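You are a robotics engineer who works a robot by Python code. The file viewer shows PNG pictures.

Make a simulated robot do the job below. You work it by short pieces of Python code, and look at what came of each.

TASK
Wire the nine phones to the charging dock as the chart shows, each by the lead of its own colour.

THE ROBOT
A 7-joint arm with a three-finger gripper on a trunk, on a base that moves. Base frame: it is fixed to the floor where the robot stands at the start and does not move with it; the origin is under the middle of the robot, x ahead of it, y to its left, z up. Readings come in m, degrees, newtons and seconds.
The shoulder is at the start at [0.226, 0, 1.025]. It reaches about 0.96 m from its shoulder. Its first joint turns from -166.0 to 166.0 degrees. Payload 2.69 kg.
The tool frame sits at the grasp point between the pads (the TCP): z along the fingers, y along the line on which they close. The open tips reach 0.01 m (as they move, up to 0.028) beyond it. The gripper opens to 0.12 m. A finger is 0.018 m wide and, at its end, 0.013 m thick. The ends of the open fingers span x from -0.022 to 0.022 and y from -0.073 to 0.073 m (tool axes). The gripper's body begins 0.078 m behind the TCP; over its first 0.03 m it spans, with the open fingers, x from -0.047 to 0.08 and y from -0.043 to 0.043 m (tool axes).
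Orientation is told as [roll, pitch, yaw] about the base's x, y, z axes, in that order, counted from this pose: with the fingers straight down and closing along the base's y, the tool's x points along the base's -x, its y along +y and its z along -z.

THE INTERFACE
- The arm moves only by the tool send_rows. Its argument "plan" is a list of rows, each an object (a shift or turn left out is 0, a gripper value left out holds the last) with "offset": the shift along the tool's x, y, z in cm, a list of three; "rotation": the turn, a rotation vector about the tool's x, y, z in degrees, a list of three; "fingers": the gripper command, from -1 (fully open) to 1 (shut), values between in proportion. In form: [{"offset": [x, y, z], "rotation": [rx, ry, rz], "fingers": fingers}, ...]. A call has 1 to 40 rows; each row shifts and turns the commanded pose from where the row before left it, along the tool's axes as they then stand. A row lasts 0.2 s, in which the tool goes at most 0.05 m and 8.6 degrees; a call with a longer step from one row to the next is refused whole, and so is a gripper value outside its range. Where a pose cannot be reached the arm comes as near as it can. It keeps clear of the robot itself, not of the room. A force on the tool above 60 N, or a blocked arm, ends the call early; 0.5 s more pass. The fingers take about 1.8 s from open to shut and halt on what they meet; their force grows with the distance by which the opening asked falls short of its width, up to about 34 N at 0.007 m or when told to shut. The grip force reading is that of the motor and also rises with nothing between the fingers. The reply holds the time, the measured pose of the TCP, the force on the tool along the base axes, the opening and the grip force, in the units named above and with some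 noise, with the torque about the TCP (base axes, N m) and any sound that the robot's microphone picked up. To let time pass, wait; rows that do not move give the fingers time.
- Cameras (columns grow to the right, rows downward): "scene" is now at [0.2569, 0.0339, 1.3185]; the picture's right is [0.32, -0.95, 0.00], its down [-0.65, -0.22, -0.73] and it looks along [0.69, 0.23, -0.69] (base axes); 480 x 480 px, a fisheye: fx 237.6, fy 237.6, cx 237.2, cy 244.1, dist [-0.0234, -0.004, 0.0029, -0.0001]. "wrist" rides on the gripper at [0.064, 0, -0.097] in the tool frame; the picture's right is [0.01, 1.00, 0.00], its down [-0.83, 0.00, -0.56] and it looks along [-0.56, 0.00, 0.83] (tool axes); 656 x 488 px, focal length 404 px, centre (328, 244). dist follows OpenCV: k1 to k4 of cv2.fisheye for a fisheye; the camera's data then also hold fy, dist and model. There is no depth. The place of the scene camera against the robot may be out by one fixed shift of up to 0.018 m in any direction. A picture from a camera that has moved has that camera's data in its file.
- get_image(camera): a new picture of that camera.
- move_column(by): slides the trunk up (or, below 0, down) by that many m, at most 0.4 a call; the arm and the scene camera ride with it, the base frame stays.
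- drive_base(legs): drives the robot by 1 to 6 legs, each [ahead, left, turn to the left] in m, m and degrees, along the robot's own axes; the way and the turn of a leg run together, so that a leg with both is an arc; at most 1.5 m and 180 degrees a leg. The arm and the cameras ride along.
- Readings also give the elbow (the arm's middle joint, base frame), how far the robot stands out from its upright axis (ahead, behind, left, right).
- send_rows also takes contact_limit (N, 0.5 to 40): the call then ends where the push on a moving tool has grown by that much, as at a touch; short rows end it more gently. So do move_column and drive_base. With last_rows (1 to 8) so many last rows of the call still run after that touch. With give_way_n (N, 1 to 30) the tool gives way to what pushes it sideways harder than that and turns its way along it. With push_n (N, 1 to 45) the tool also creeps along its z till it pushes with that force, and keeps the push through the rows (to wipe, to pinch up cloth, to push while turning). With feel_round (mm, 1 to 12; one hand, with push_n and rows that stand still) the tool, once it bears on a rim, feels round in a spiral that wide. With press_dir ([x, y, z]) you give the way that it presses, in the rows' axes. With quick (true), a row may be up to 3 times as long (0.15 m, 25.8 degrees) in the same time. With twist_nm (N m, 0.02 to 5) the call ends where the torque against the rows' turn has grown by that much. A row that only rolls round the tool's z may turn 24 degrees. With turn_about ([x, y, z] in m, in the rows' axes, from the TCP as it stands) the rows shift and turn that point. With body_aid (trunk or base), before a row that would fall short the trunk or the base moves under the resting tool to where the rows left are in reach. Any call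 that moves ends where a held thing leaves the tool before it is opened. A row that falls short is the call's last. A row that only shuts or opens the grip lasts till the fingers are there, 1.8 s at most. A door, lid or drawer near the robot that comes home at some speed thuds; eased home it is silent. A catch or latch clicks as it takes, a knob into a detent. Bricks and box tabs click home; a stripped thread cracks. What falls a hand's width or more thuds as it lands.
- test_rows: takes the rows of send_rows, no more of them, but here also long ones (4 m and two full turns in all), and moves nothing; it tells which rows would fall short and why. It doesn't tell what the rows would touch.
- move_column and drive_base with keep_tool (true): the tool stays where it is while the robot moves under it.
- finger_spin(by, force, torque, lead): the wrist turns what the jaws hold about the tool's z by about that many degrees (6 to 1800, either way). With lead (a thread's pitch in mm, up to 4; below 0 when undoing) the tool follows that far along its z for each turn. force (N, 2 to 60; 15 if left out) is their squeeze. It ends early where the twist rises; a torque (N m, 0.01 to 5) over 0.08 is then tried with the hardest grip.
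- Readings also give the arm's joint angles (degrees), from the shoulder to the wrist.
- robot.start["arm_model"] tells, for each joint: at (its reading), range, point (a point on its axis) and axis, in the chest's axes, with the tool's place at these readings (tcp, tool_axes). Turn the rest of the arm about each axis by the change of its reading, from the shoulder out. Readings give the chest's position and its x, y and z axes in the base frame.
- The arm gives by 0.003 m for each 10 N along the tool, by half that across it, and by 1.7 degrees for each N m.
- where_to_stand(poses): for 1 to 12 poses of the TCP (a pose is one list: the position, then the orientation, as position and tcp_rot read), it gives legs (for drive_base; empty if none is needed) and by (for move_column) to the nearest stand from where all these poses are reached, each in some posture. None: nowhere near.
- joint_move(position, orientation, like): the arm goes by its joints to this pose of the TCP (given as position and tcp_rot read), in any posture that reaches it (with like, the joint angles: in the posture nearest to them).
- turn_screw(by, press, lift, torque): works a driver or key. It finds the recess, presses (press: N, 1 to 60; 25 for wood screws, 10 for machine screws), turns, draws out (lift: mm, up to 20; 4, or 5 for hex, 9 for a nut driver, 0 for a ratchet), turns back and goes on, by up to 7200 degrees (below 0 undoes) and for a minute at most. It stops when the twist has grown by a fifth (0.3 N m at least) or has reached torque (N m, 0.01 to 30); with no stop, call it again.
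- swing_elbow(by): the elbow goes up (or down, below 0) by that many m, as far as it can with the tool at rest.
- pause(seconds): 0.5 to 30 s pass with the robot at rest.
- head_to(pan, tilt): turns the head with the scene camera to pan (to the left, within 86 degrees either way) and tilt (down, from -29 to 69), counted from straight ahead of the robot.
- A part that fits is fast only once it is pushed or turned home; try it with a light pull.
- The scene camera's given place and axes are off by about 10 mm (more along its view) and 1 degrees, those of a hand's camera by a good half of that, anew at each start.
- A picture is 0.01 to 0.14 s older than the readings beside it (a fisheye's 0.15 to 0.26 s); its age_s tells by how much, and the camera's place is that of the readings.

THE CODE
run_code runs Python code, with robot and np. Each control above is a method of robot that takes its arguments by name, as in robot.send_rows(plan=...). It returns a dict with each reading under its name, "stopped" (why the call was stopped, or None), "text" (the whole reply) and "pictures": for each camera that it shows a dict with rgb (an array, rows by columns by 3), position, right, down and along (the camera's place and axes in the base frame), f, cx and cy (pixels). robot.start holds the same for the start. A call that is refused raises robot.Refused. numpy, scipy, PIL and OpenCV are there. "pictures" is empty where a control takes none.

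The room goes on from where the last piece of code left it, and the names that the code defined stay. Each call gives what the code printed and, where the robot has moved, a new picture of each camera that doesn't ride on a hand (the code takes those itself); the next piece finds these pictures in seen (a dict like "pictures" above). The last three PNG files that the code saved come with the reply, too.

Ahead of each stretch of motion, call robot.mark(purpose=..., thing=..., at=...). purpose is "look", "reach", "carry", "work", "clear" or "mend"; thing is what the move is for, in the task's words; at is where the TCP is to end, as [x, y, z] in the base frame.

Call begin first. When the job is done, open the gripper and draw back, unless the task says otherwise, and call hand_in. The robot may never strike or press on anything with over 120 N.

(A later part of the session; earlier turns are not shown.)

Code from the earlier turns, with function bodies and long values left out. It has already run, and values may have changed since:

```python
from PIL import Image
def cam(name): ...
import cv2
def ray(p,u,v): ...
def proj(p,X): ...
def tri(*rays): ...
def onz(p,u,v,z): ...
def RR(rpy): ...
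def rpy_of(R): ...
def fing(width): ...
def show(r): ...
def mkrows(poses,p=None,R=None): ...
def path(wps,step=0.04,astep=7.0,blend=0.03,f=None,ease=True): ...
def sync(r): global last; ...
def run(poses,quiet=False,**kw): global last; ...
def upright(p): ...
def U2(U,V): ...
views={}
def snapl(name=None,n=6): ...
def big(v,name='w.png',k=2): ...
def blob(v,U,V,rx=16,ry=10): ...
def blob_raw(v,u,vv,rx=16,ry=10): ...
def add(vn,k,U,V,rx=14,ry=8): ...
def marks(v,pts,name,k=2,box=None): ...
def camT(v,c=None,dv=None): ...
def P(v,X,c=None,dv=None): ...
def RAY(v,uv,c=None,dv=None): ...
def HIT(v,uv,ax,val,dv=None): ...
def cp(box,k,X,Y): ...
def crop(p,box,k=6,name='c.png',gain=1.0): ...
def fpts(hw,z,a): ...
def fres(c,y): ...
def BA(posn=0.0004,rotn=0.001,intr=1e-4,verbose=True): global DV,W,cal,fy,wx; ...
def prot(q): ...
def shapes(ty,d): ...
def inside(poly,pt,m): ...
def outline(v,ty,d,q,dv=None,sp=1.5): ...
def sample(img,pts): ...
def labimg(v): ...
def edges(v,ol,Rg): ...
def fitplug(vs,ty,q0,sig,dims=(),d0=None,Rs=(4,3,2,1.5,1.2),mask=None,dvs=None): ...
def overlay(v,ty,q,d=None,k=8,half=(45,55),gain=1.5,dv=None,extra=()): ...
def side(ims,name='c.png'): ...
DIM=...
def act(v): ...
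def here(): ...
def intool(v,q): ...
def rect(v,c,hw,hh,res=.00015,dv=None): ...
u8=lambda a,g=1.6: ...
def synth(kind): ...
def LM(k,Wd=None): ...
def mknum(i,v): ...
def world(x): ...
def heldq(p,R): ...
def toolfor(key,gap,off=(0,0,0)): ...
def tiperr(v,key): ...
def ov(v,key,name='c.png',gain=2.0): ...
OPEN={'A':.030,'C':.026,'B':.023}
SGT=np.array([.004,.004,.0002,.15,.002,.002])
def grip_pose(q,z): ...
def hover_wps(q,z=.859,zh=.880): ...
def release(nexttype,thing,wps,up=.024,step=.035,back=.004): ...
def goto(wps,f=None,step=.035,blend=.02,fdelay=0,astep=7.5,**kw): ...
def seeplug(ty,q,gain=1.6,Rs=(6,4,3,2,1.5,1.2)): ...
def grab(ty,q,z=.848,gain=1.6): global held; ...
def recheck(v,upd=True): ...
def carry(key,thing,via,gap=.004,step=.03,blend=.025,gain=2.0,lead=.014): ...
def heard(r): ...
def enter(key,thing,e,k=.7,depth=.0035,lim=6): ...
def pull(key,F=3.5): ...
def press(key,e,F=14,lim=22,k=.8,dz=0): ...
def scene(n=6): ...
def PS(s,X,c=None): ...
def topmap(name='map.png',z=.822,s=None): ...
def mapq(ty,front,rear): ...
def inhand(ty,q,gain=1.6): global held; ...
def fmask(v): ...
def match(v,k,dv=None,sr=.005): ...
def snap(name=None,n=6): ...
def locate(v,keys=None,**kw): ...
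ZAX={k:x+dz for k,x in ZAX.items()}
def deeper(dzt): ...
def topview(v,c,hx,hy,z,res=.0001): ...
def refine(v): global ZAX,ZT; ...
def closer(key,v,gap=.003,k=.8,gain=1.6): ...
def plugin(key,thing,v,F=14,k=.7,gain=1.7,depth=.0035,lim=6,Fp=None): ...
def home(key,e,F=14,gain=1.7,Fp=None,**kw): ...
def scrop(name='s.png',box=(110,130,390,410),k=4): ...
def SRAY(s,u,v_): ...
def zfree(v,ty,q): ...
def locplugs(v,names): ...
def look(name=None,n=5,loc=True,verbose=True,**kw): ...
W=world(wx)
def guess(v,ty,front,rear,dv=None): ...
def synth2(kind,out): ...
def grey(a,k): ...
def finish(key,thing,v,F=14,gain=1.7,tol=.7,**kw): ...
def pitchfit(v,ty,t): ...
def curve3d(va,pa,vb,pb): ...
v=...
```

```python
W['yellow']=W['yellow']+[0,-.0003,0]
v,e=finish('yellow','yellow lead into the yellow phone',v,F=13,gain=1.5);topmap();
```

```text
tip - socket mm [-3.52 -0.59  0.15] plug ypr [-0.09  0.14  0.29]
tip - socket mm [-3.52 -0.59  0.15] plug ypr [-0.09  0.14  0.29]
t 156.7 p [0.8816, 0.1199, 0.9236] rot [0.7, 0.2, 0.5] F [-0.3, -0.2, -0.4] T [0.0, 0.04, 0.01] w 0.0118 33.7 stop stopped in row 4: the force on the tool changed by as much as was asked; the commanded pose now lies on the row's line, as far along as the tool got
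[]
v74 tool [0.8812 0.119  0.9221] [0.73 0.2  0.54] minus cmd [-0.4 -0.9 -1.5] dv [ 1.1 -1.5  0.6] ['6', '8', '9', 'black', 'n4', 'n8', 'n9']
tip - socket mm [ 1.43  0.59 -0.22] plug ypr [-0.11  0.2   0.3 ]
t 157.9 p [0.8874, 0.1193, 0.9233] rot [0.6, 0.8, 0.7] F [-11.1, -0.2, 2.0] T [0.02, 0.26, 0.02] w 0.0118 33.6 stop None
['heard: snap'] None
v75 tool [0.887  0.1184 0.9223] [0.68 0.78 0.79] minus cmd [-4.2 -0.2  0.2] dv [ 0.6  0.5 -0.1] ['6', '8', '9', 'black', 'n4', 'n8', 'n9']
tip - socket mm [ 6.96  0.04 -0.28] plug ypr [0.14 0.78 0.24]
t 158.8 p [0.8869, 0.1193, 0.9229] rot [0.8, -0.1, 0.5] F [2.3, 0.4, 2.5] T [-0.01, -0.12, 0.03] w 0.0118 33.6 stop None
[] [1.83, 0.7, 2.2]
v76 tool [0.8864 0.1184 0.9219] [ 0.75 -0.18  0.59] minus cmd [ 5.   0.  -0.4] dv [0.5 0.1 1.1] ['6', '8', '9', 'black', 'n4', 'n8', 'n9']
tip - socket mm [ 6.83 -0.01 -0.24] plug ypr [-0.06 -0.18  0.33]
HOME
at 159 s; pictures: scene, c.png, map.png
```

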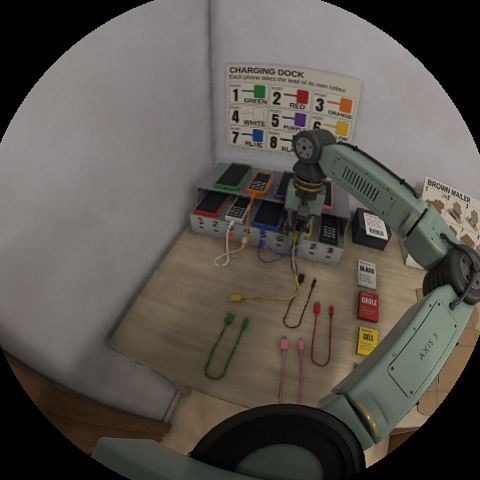

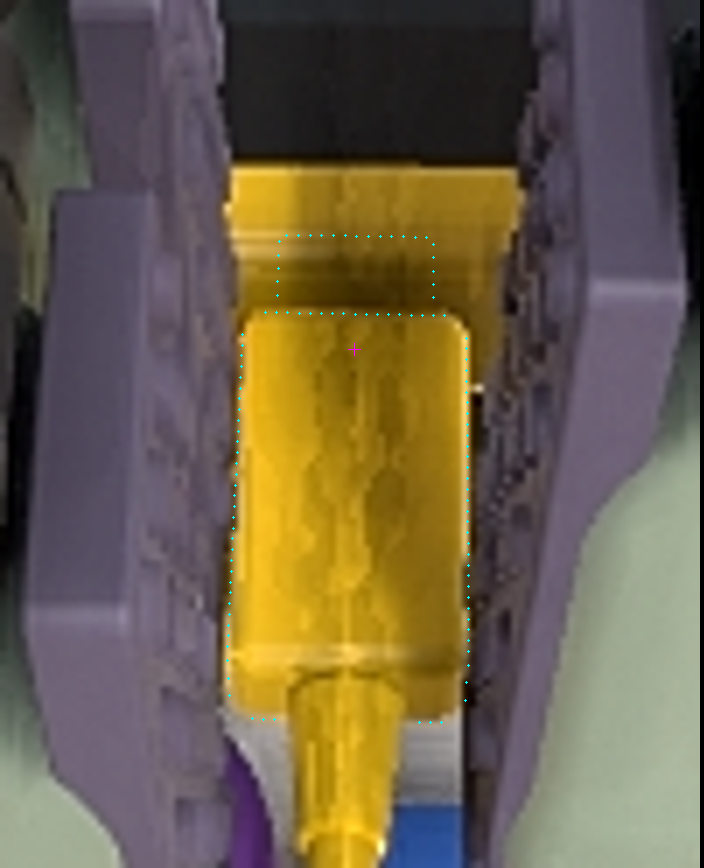

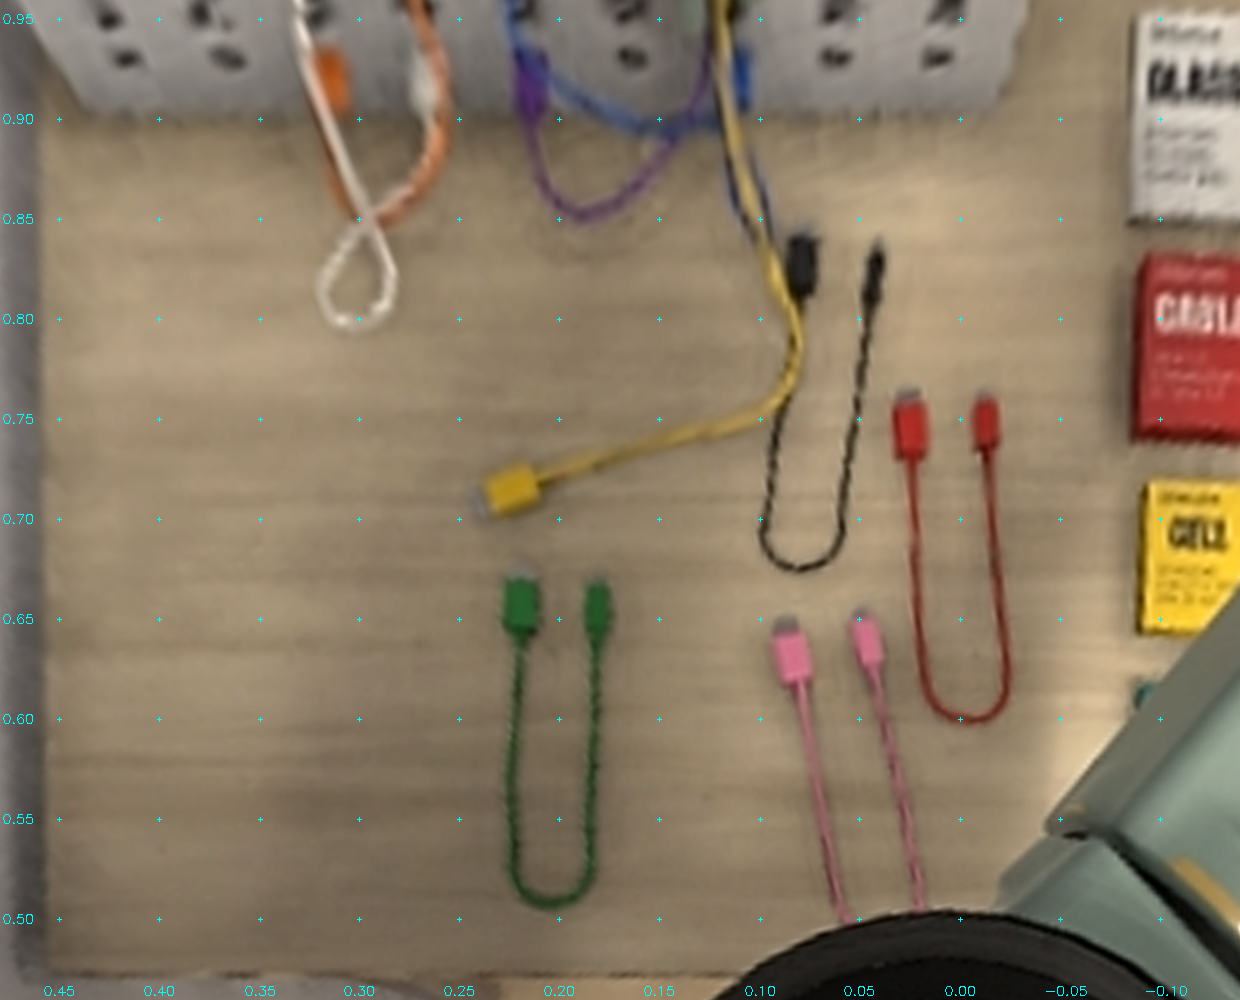

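```python
import inspect
s=topmap('map.png'); scrop('s.png'); v=look(); big(v,'w1.png')
```

```text
v77 tool [0.8864 0.1184 0.9219] [ 0.75 -0.18  0.59] minus cmd [ 0. -0. -0.] dv [0.5 0.1 1.1] ['6', '8', '9', 'black', 'n4', 'n8', 'n9']
at 159 s; pictures: map.png, s.png, w1.png
```

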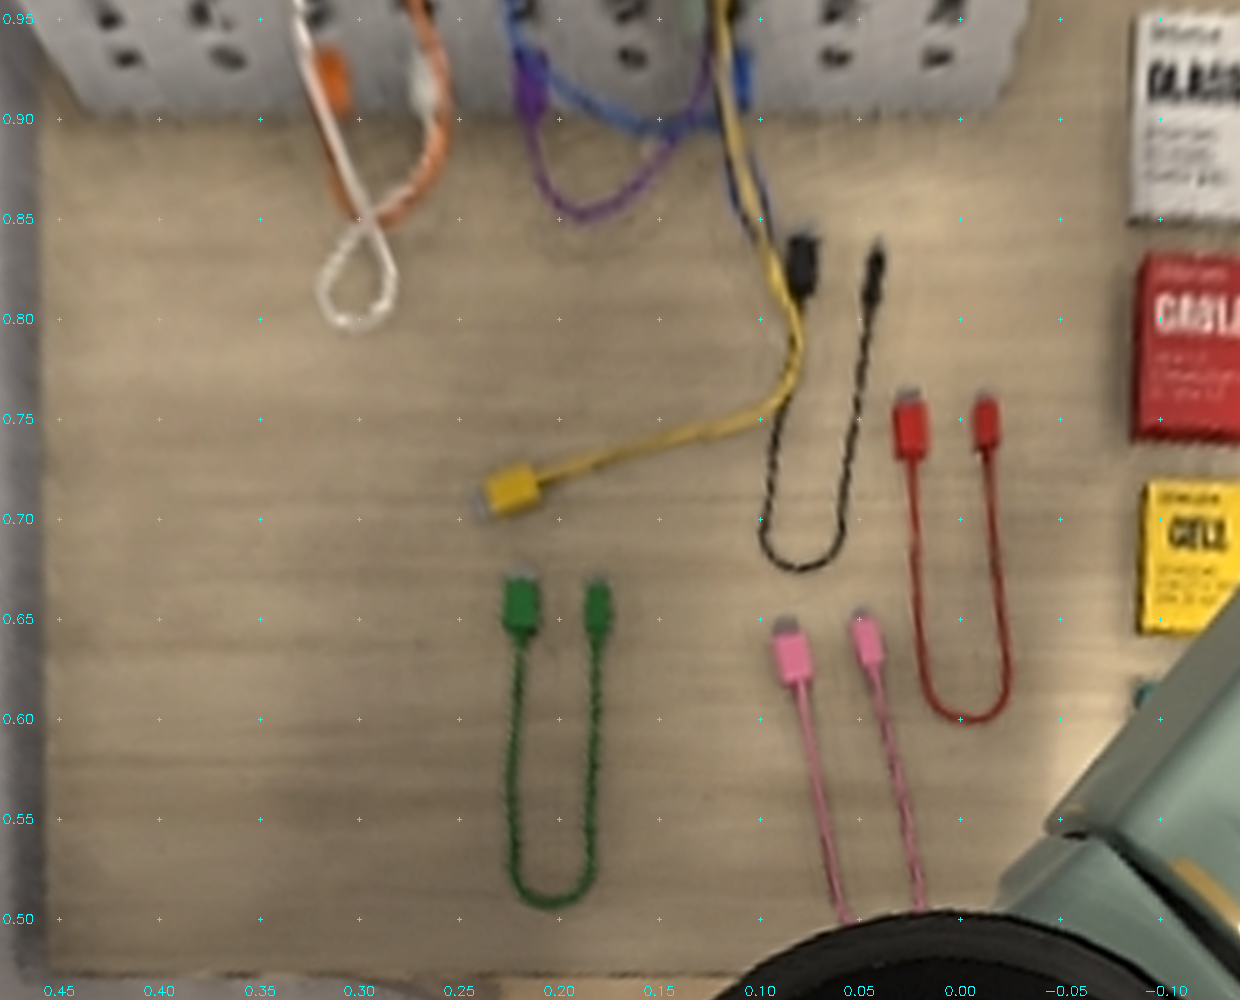

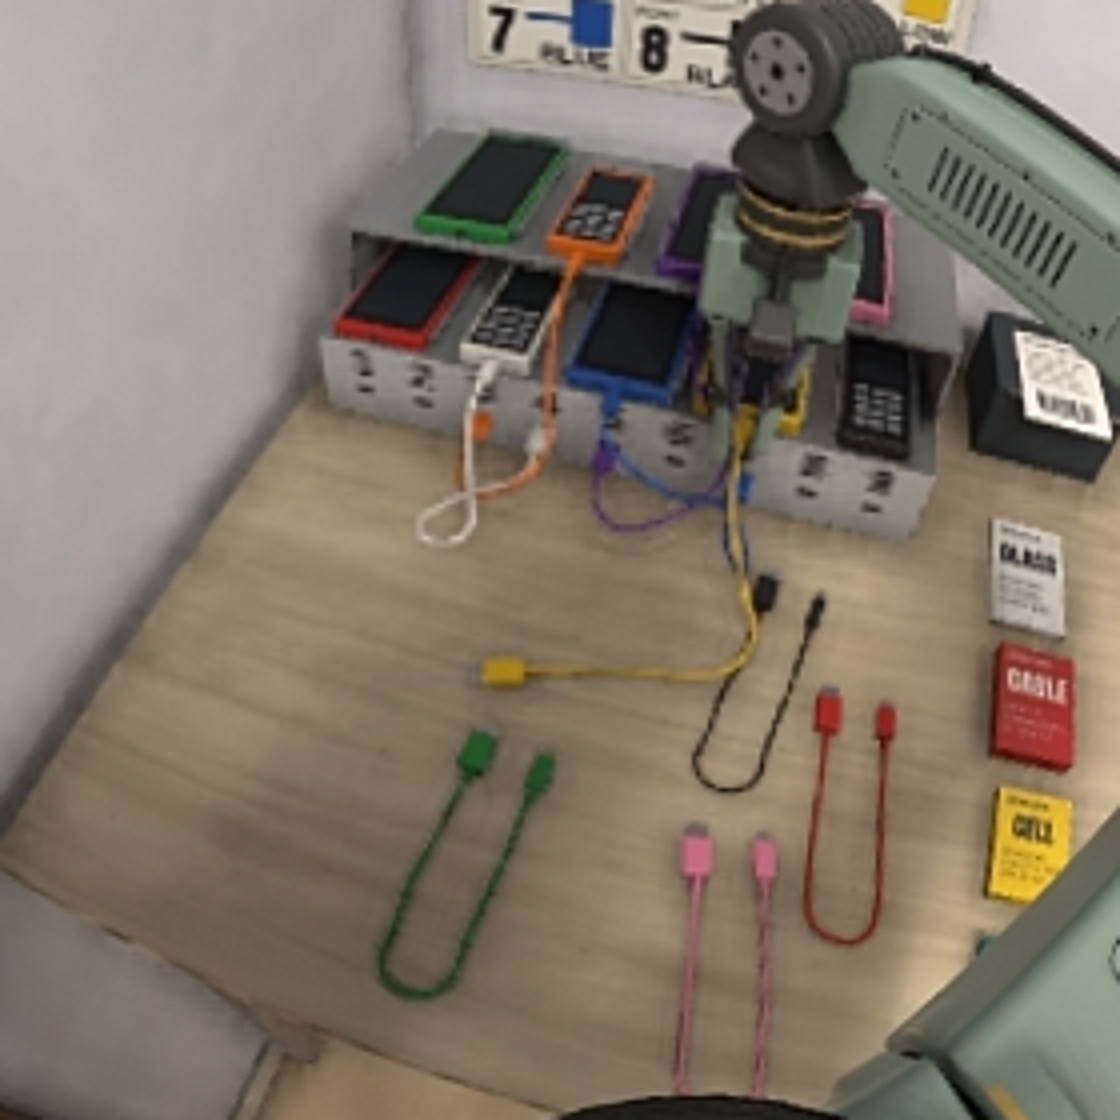

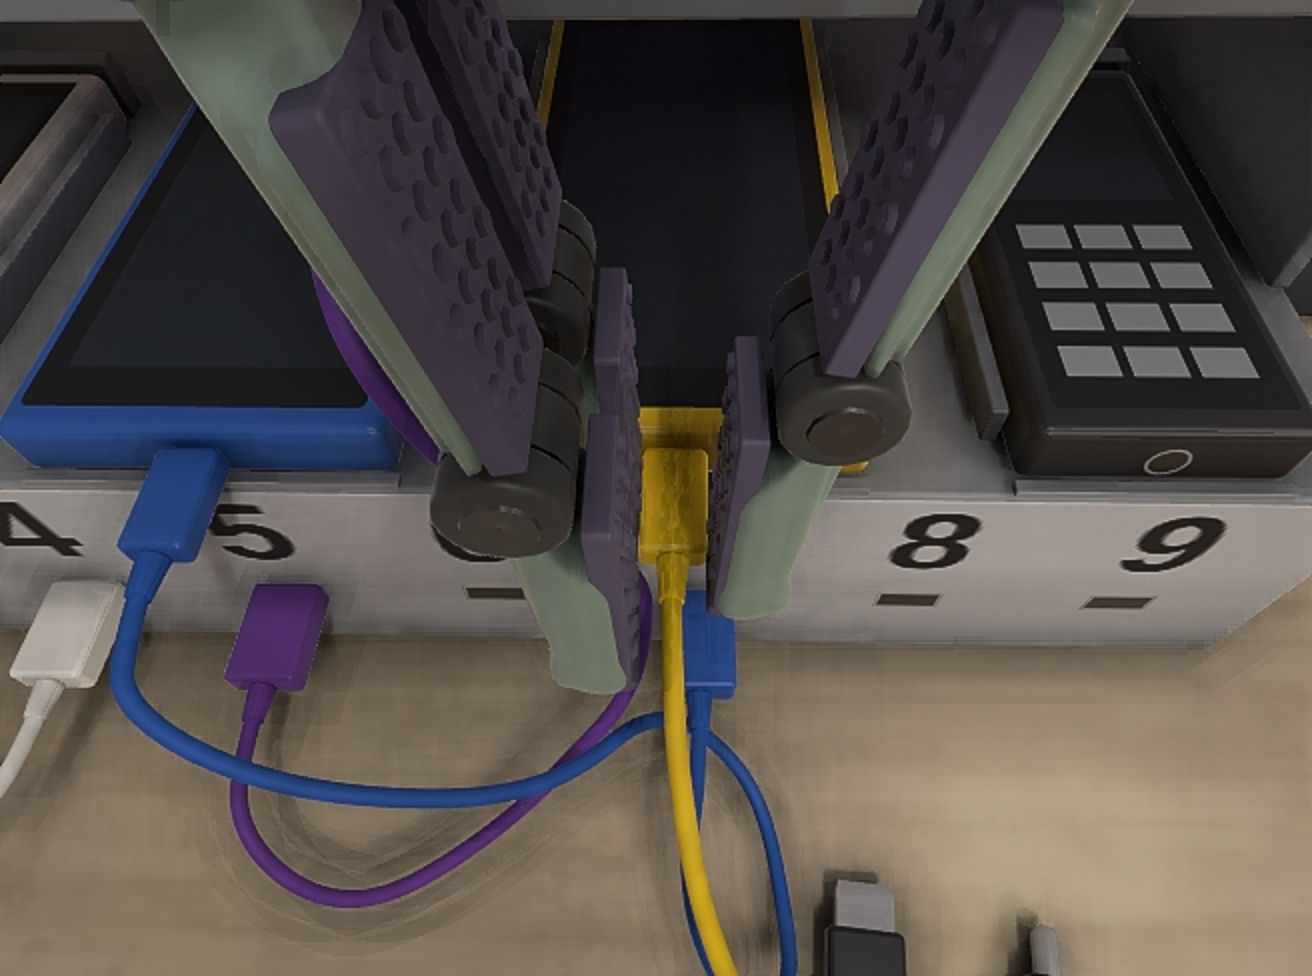

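```python
print(mapq('A',(487,497),(538,482)), SGT)
```

```text
[0.7115 0.2365 0.8221 1.8568 0.     0.    ] [0.004  0.004  0.0002 0.15   0.002  0.002 ]
at 159 s; pictures: none, as the robot has not moved
```

```python
PITCH=-3.0; BACK=.0279
def grip_pose(q,z):
    g=q[:3]-BACK*np.array([np.cos(q[3]),np.sin(q[3]),0]);return np.array([g[0],g[1],z]),RR([0,PITCH,np.degrees(q[3])])
q=mapq('A',(487,497),(538,482))
g,R=grip_pose(q,.863)
print(g,R[:,2])
wps=release('A','yellow lead',[((.85,.100,.955),[0,0,0]),((.79,.125,.962),[0,-1,25]),((.735,.195,.925),[0,-3,90]),(g+[0,0,.02],R),(g,R)])
robot.mark(purpose='reach',thing='dock plug of the yellow lead',at=[float(x) for x in grip_pose(q,.8488)[0]])
r=goto(wps,f=fing(OPEN['A']),fdelay=5,blend=.03,step=.04)
v,q=seeplug('A',q,Rs=(10,6,4,3,2,1.5,1.2)); scrop()
```

```text
[0.7194 0.2097 0.863 ] [-0.0148  0.0502 -0.9986]
t 163.6 p [0.7186, 0.2113, 0.8644] rot [0.4, -2.9, 106.4] F [0.7, 0.2, 0.1] T [-0.01, 0.0, -0.02] w 0.0303 0.1 stop None
no landmarks
v78 tool [0.7177 0.2103 0.8633] [  0.39  -2.89 106.33] minus cmd [-1.7  0.6  0.3] dv [ 0.   0.  -0.5] []
plug [ 0.71    0.235   0.8223  1.9149  0.0018 -0.0003] yaw 109.7 res 0.34 moved [-1.5 -1.5  0.2]
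at 164 s; pictures: scene, w1.png, c.png, s.png
```

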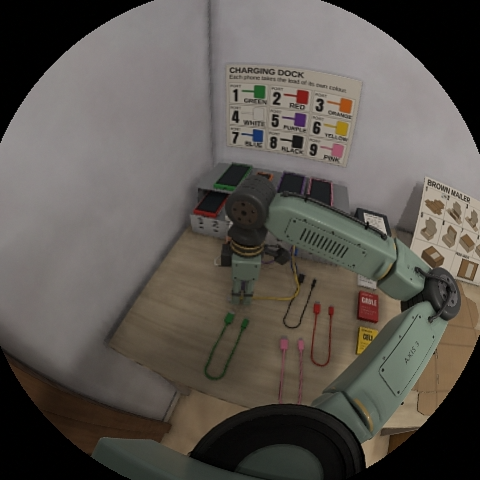

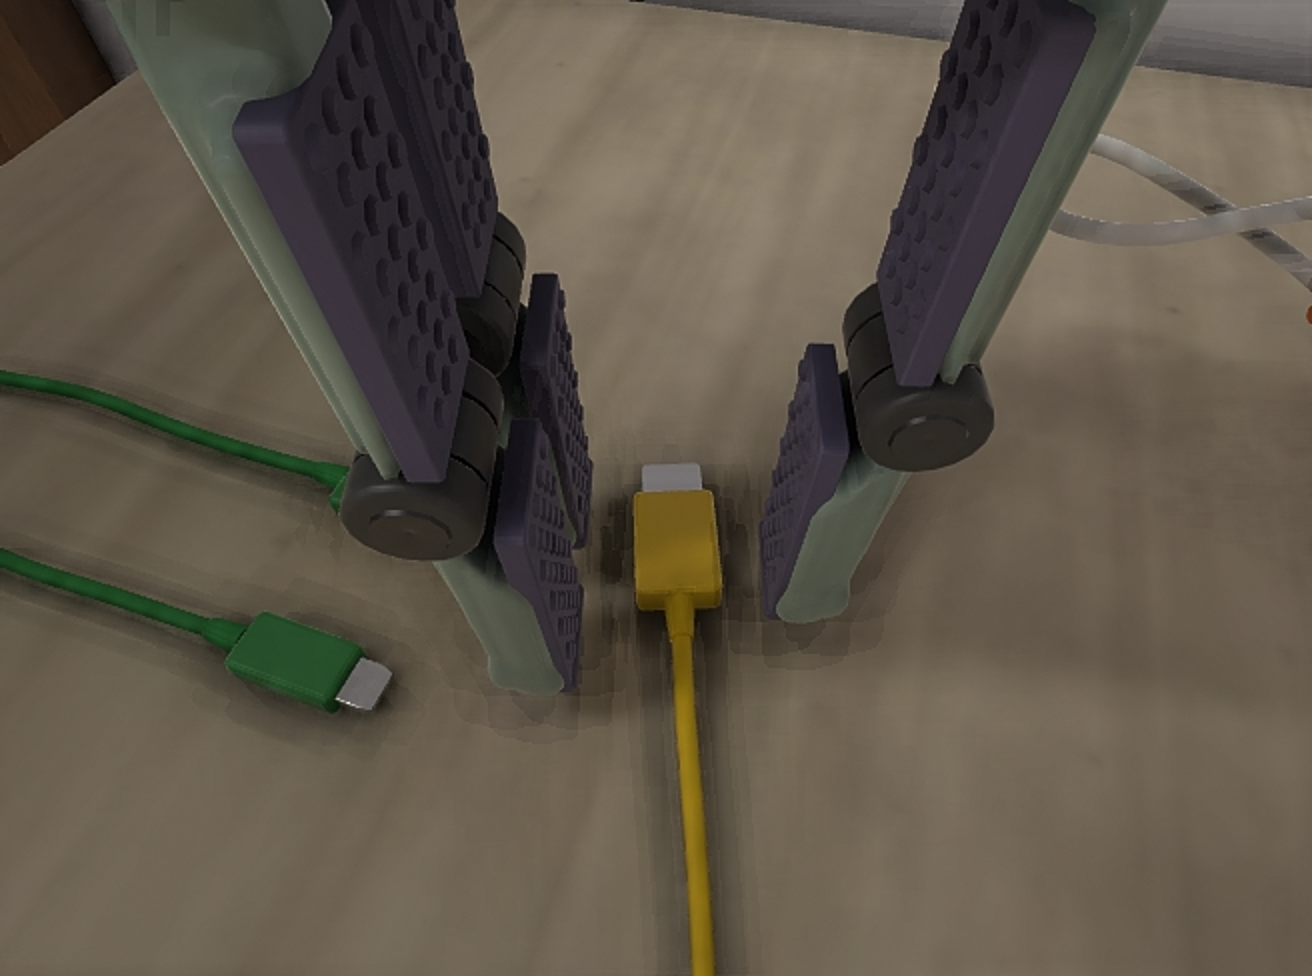

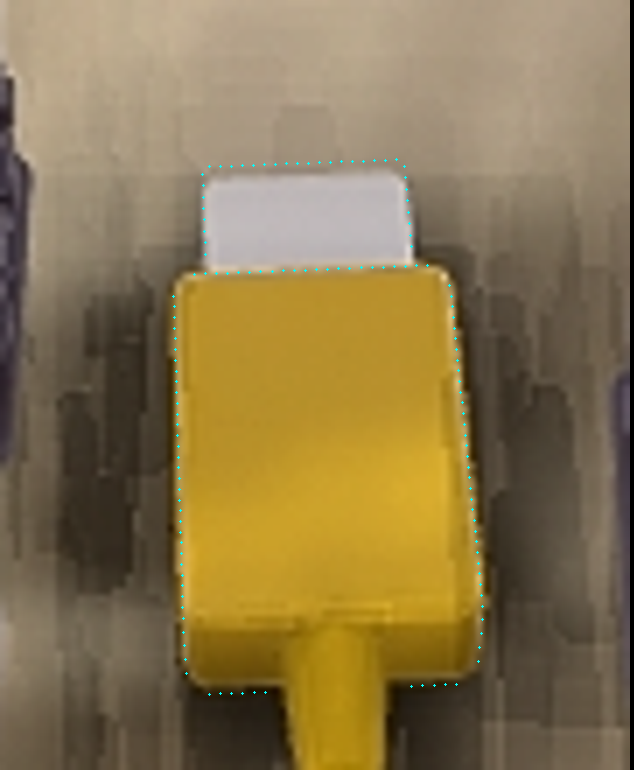

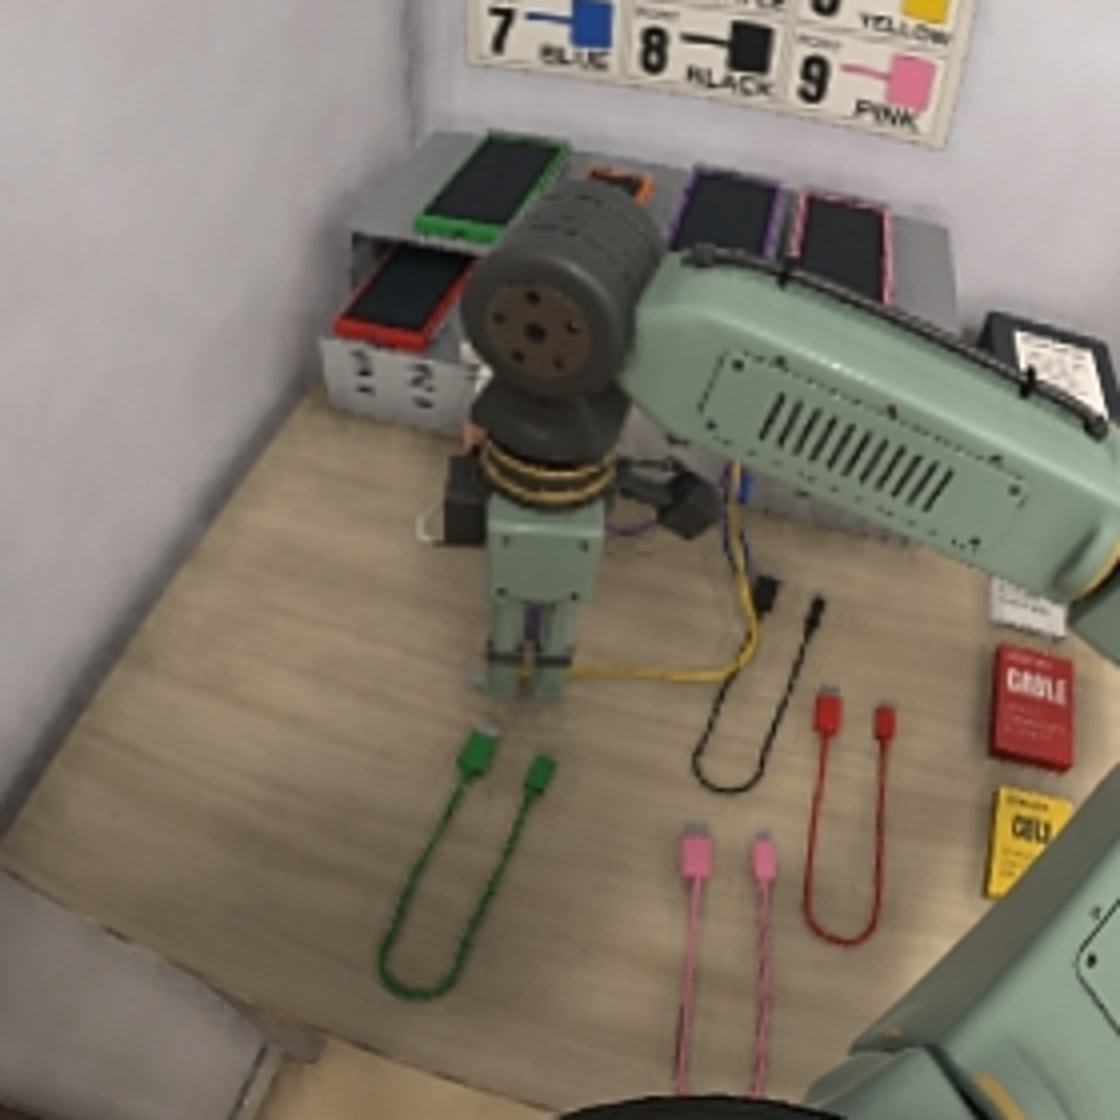

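```python
print(zfree(v,'A',q))
v=grab('A',q,z=.8486)
print(zfree(v,'A',heldq(v['P'],v['RR'])))
```

```text
[np.float64(1.69), np.float64(-1.58), np.float64(2.48)]
t 165.0 p [0.7202, 0.2077, 0.8502] rot [-0.2, -2.9, 109.7] F [-0.9, 0.9, 2.1] T [-0.02, 0.03, 0.0] w 0.0303 0.0 stop None
t 165.9 p [0.7202, 0.2076, 0.8502] rot [-0.2, -2.9, 109.7] F [-0.5, 0.1, -0.4] T [-0.02, -0.04, -0.02] w 0.0164 34.1 stop None
no landmarks
v79 tool [0.719  0.2078 0.8488] [ -0.24  -2.86 109.72] minus cmd [-0.4 -0.9  0.2] dv [ 0.   0.  -0.3] []
gripped [ 0.7097  0.2351  0.8223  1.8958  0.004  -0.0006] shift mm [-0.38  0.19 -0.05] in tool [-0.0275 -0.0003  0.0279] yaw -1.1 res 0.46 w 0.0164
[np.float64(1.37), np.float64(-1.09), np.float64(2.85)]
at 166 s; pictures: scene, w1.png, c.png
```

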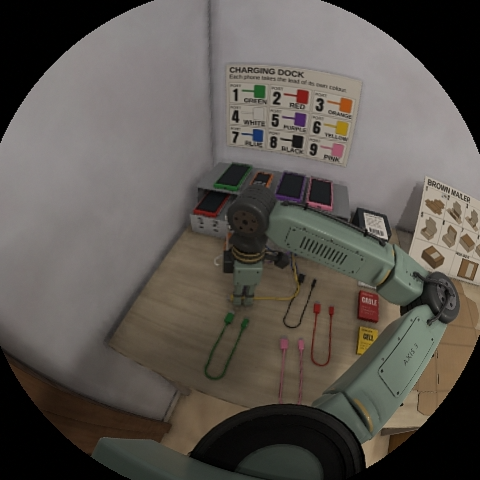

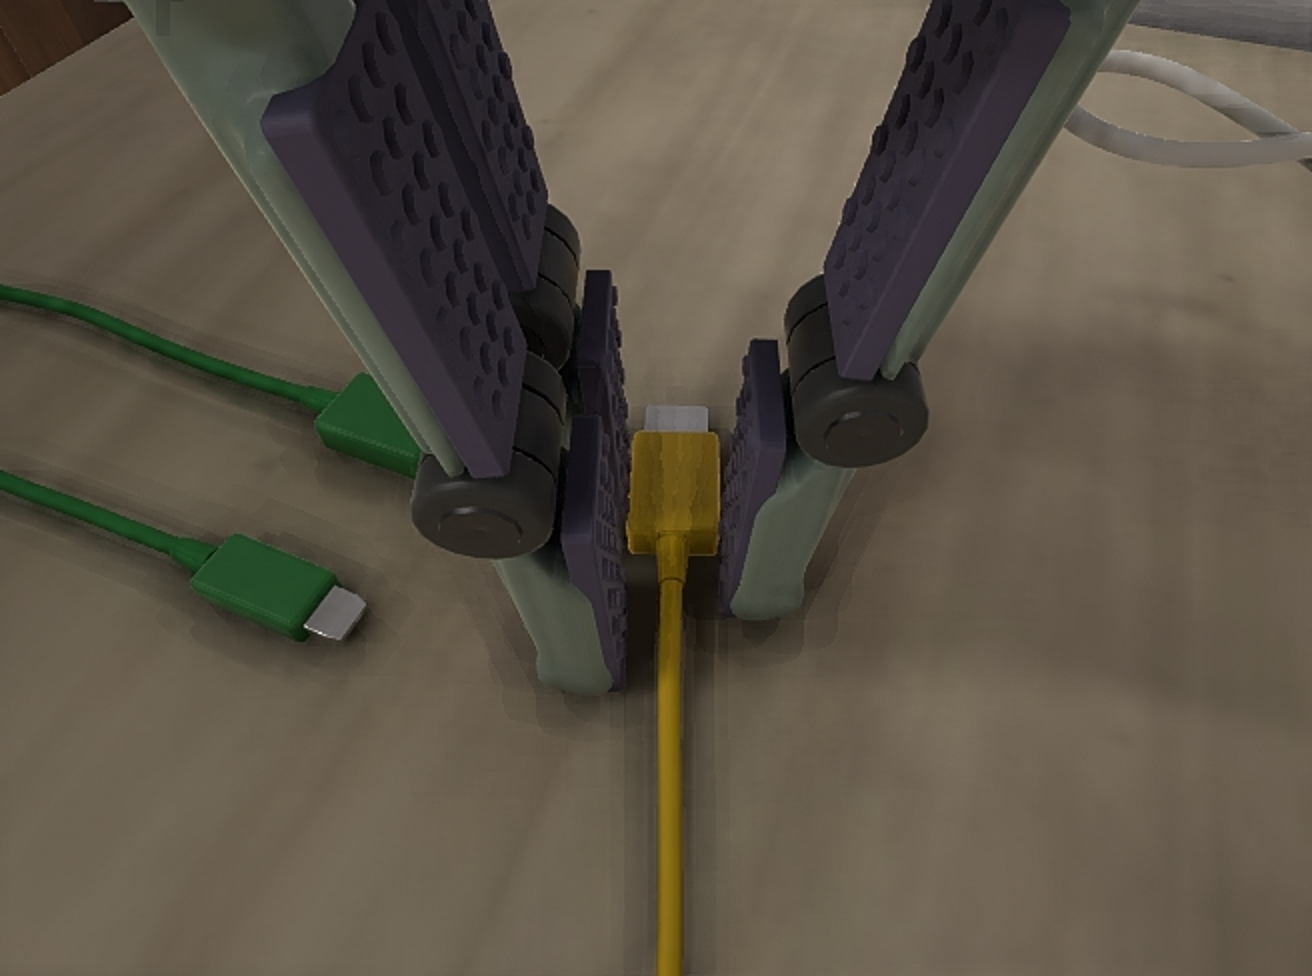

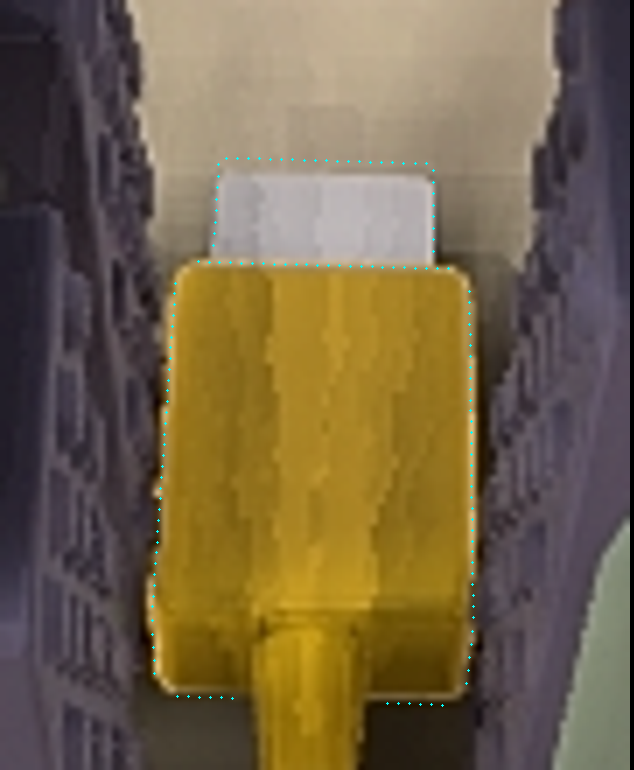

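```python
print(type(views), len(views))
for k,vv in (views.items() if isinstance(views,dict) else enumerate(views)):
    if 'P' in vv: print(k,vv['P'].round(4),rpy_of(vv['RR']).round(1),len(vv['got']))
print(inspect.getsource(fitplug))
```

```text
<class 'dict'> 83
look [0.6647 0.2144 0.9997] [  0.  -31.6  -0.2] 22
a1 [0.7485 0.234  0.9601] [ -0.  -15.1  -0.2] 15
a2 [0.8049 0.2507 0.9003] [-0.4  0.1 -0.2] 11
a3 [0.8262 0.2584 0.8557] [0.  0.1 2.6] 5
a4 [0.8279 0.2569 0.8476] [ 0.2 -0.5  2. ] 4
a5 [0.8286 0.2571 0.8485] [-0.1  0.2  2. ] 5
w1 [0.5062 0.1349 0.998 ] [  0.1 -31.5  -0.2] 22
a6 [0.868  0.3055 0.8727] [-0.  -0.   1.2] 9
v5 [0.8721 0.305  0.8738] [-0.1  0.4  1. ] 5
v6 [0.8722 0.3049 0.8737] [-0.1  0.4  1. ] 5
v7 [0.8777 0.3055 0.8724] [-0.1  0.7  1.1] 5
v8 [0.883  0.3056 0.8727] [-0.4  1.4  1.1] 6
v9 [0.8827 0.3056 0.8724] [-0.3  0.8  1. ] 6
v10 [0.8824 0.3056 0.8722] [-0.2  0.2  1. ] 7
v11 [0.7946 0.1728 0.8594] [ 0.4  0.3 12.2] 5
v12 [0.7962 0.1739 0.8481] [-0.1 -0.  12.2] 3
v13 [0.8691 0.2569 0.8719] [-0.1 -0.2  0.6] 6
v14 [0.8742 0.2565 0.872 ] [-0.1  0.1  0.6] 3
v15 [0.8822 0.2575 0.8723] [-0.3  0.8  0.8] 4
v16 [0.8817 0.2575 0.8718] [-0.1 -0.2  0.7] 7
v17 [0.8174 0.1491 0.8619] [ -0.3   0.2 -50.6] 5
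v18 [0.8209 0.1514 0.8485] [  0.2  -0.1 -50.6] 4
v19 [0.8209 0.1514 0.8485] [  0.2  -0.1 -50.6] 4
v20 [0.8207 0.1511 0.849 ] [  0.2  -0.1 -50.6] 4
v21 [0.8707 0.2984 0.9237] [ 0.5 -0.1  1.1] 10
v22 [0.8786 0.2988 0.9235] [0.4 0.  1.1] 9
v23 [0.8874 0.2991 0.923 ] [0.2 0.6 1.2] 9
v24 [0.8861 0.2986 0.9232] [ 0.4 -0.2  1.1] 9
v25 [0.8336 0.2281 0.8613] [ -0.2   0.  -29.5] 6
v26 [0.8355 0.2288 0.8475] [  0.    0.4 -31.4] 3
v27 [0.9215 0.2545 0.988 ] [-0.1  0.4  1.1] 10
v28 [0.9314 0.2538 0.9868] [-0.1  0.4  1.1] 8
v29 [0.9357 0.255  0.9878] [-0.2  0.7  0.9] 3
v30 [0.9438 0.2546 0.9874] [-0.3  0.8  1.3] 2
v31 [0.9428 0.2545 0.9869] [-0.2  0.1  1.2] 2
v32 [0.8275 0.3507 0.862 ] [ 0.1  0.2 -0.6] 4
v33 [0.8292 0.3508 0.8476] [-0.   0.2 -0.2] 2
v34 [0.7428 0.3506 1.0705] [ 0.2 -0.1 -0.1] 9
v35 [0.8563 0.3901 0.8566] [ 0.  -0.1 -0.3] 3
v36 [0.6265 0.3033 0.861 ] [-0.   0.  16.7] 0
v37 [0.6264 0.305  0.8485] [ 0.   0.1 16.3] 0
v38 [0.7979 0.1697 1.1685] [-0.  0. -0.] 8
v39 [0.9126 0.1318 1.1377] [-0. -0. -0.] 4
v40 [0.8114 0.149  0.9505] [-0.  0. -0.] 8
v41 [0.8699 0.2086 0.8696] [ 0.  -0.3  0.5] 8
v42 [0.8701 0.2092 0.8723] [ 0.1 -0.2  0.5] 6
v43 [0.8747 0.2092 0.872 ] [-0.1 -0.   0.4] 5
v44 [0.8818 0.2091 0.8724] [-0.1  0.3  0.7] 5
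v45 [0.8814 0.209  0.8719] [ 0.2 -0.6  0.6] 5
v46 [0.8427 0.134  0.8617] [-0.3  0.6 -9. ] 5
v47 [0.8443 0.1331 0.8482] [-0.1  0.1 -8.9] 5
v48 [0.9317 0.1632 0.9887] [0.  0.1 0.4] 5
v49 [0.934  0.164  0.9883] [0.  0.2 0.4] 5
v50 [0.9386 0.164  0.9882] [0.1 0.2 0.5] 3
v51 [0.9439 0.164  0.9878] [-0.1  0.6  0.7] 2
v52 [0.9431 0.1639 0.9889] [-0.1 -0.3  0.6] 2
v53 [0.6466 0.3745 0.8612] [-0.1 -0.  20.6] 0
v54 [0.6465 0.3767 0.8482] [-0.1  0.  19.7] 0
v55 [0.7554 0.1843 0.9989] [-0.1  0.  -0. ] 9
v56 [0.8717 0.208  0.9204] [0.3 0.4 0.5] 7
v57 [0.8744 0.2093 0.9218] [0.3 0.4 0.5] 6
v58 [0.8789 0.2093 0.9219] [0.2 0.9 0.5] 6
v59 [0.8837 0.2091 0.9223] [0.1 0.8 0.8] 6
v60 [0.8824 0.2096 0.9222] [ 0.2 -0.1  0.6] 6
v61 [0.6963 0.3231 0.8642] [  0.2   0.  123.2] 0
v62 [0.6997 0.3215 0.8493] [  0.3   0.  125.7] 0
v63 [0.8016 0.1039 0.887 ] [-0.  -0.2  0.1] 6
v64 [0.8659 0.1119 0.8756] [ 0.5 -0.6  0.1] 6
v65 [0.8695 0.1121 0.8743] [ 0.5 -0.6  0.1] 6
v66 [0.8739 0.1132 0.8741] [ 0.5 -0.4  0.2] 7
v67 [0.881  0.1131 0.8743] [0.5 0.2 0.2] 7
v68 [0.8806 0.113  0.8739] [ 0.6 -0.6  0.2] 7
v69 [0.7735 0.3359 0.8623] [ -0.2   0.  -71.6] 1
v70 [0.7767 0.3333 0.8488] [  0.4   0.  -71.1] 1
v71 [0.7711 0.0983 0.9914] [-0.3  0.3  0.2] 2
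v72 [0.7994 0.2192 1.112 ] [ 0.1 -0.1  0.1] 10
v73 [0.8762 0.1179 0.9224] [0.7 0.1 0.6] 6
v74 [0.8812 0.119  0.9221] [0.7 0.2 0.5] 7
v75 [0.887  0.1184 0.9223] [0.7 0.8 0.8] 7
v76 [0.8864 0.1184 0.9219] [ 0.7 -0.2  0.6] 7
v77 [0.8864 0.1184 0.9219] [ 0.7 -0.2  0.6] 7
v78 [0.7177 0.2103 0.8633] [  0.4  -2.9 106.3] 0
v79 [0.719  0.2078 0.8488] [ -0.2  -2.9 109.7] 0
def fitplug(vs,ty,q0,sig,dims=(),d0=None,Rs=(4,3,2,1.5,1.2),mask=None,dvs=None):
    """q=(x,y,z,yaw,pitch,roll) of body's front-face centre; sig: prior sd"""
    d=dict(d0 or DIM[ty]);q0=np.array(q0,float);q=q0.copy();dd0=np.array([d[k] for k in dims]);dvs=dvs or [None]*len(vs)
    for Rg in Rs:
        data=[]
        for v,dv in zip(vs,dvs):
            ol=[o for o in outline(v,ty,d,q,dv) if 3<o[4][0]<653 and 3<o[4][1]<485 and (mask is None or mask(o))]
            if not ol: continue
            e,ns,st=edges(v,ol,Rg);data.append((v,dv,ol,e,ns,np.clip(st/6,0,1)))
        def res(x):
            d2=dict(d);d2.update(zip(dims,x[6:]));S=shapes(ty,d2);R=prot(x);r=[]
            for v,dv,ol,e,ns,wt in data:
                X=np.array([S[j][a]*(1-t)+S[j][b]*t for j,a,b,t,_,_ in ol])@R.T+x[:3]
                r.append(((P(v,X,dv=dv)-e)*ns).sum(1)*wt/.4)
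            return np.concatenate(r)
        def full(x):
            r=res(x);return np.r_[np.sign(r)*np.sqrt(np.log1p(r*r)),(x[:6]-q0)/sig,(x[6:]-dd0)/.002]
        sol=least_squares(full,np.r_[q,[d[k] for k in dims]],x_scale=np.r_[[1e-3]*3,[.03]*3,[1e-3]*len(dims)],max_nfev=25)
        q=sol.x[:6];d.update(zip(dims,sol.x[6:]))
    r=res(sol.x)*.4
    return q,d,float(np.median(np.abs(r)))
at 166 s; pictures: none, as the robot has not moved
```

```python
ims=[]
for k in ['v12','v33','v37','v62','v79']:
    vv=views[k];Rr=vv['RR'];yw=np.radians(rpy_of(Rr)[2]);b=.0279 if k=='v79' else .0232
    q0=np.r_[vv['P'][:2]+b*np.array([np.cos(yw),np.sin(yw)]),ZAX['A'],yw,0,0]
    qq,d,e=fitplug([vv],'A',q0,[.003,.003,.0002,.05,.002,.002],dvs=[vv['dv']],Rs=(6,4,3,2,1.5,1.2))
    q2,d2,e2=fitplug([vv],'A',qq,[.003,.003,.0002,.05,.1,.002],dvs=[vv['dv']],Rs=(3,3,2,1.5,1.2))
    q3,d3,e3=fitplug([vv],'A',qq,[.003,.003,.0002,.05,.002,.002],dims=('L','l','W'),dvs=[vv['dv']],Rs=(3,3,2,1.5,1.2))
    print(k,round(e,2),'pitch',round(np.degrees(q2[4]),1),round(e2,2),{a:round(d3[a]*1000,2) for a in 'LlW'},round(e3,2))
    ims.append(overlay(vv,'A',qq,dv=vv['dv'],k=4,gain=1.6))
side(ims)
```

```text
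v12 0.35 pitch 2.5 0.27 {'L': np.float64(23.7), 'l': np.float64(8.11), 'W': np.float64(15.92)} 0.24
v33 0.29 pitch 2.0 0.26 {'L': np.float64(23.85), 'l': np.float64(8.13), 'W': np.float64(15.92)} 0.15
v37 0.29 pitch 2.6 0.27 {'L': np.float64(23.71), 'l': np.float64(8.04), 'W': np.float64(15.99)} 0.17
v62 0.25 pitch 3.3 0.18 {'L': np.float64(23.46), 'l': np.float64(8.09), 'W': np.float64(15.93)} 0.15
v79 0.45 pitch 4.5 0.26 {'L': np.float64(23.33), 'l': np.float64(7.68), 'W': np.float64(16.21)} 0.13
at 166 s; pictures: c.png
```

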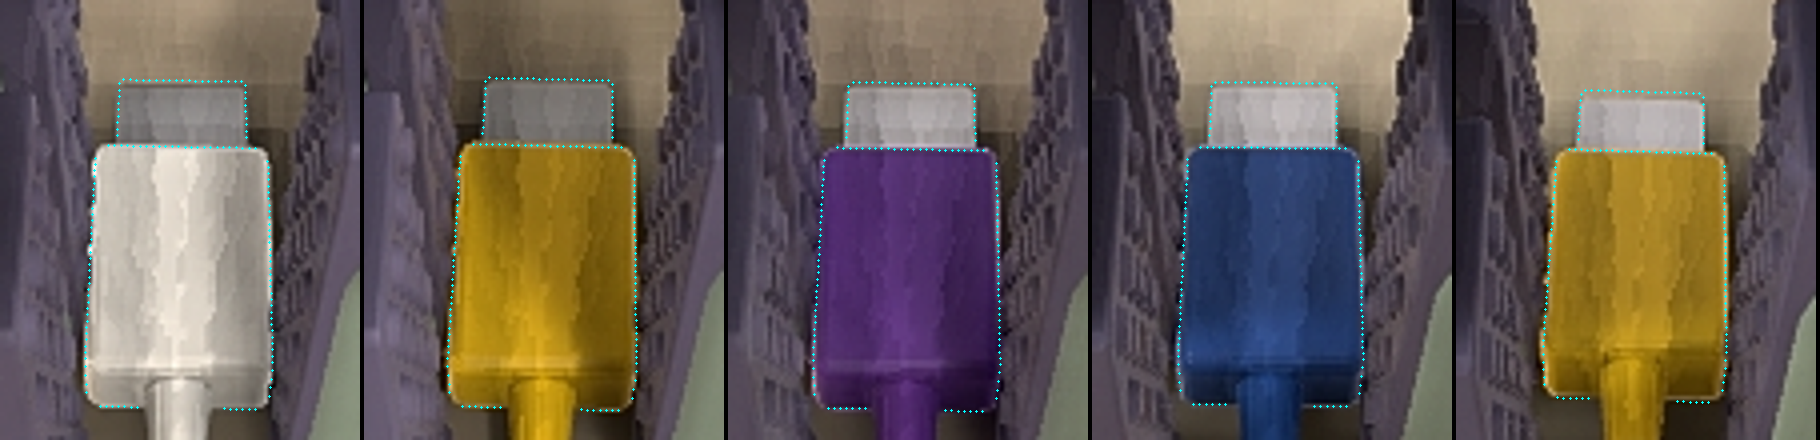

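```python
dA=dict(DIM['A']);dA.update(L=.02375,l=.0081,W=.01594)
for k in ['v12','v33','v37','v62','v78','v79']:
    vv=views[k];Rr=vv['RR'];yw=np.radians(rpy_of(Rr)[2]);b=.0279 if k=='v79' else .0232
    q0=np.r_[vv['P'][:2]+b*np.array([np.cos(yw),np.sin(yw)]),ZAX['A'],yw,0,0]
    if k=='v78': q0=q.copy()
    qq,d,e=fitplug([vv],'A',q0,[.003,.003,.0002,.05,.002,.002],d0=dA,dvs=[vv['dv']],Rs=(6,4,3,2,1.5,1.2))
    q2,d2,e2=fitplug([vv],'A',qq,[.005,.005,.005,.05,.2,.002],d0=dA,dvs=[vv['dv']],Rs=(3,3,2,1.5,1.2))
    q3,d3,e3=fitplug([vv],'A',qq,[.005,.005,.0002,.05,.2,.002],d0=dA,dvs=[vv['dv']],Rs=(3,3,2,1.5,1.2))
    print(k,round(e,2),'| free: dz',round((q2[2]-ZAX['A'])*1000,2),'pitch',round(np.degrees(q2[4]),1),round(e2,2),'| z fixed: pitch',round(np.degrees(q3[4]),1),round(e3,2))
from PIL import ImageOps
a=[]
for k in ['v33','v62','v78','v79']:
    im=upright(views[k]);a.append(cv2.resize(u8(im[180:340,290:385].astype(float),1.6),None,fx=5,fy=5,interpolation=cv2.INTER_CUBIC))
Image.fromarray(np.hstack(a)).save('c.png')
```

```text
v12 0.24 | free: dz -0.05 pitch -0.0 0.24 | z fixed: pitch -0.0 0.24
v33 0.16 | free: dz 0.33 pitch -0.5 0.16 | z fixed: pitch -0.6 0.17
v37 0.19 | free: dz 0.59 pitch 0.7 0.18 | z fixed: pitch 0.4 0.18
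v62 0.2 | free: dz -0.72 pitch 0.5 0.18 | z fixed: pitch 0.9 0.19
v78 0.24 | free: dz 0.44 pitch 3.7 0.15 | z fixed: pitch 3.6 0.14
v79 0.4 | free: dz 0.93 pitch 3.6 0.16 | z fixed: pitch 3.0 0.17
at 166 s; pictures: c.png
```

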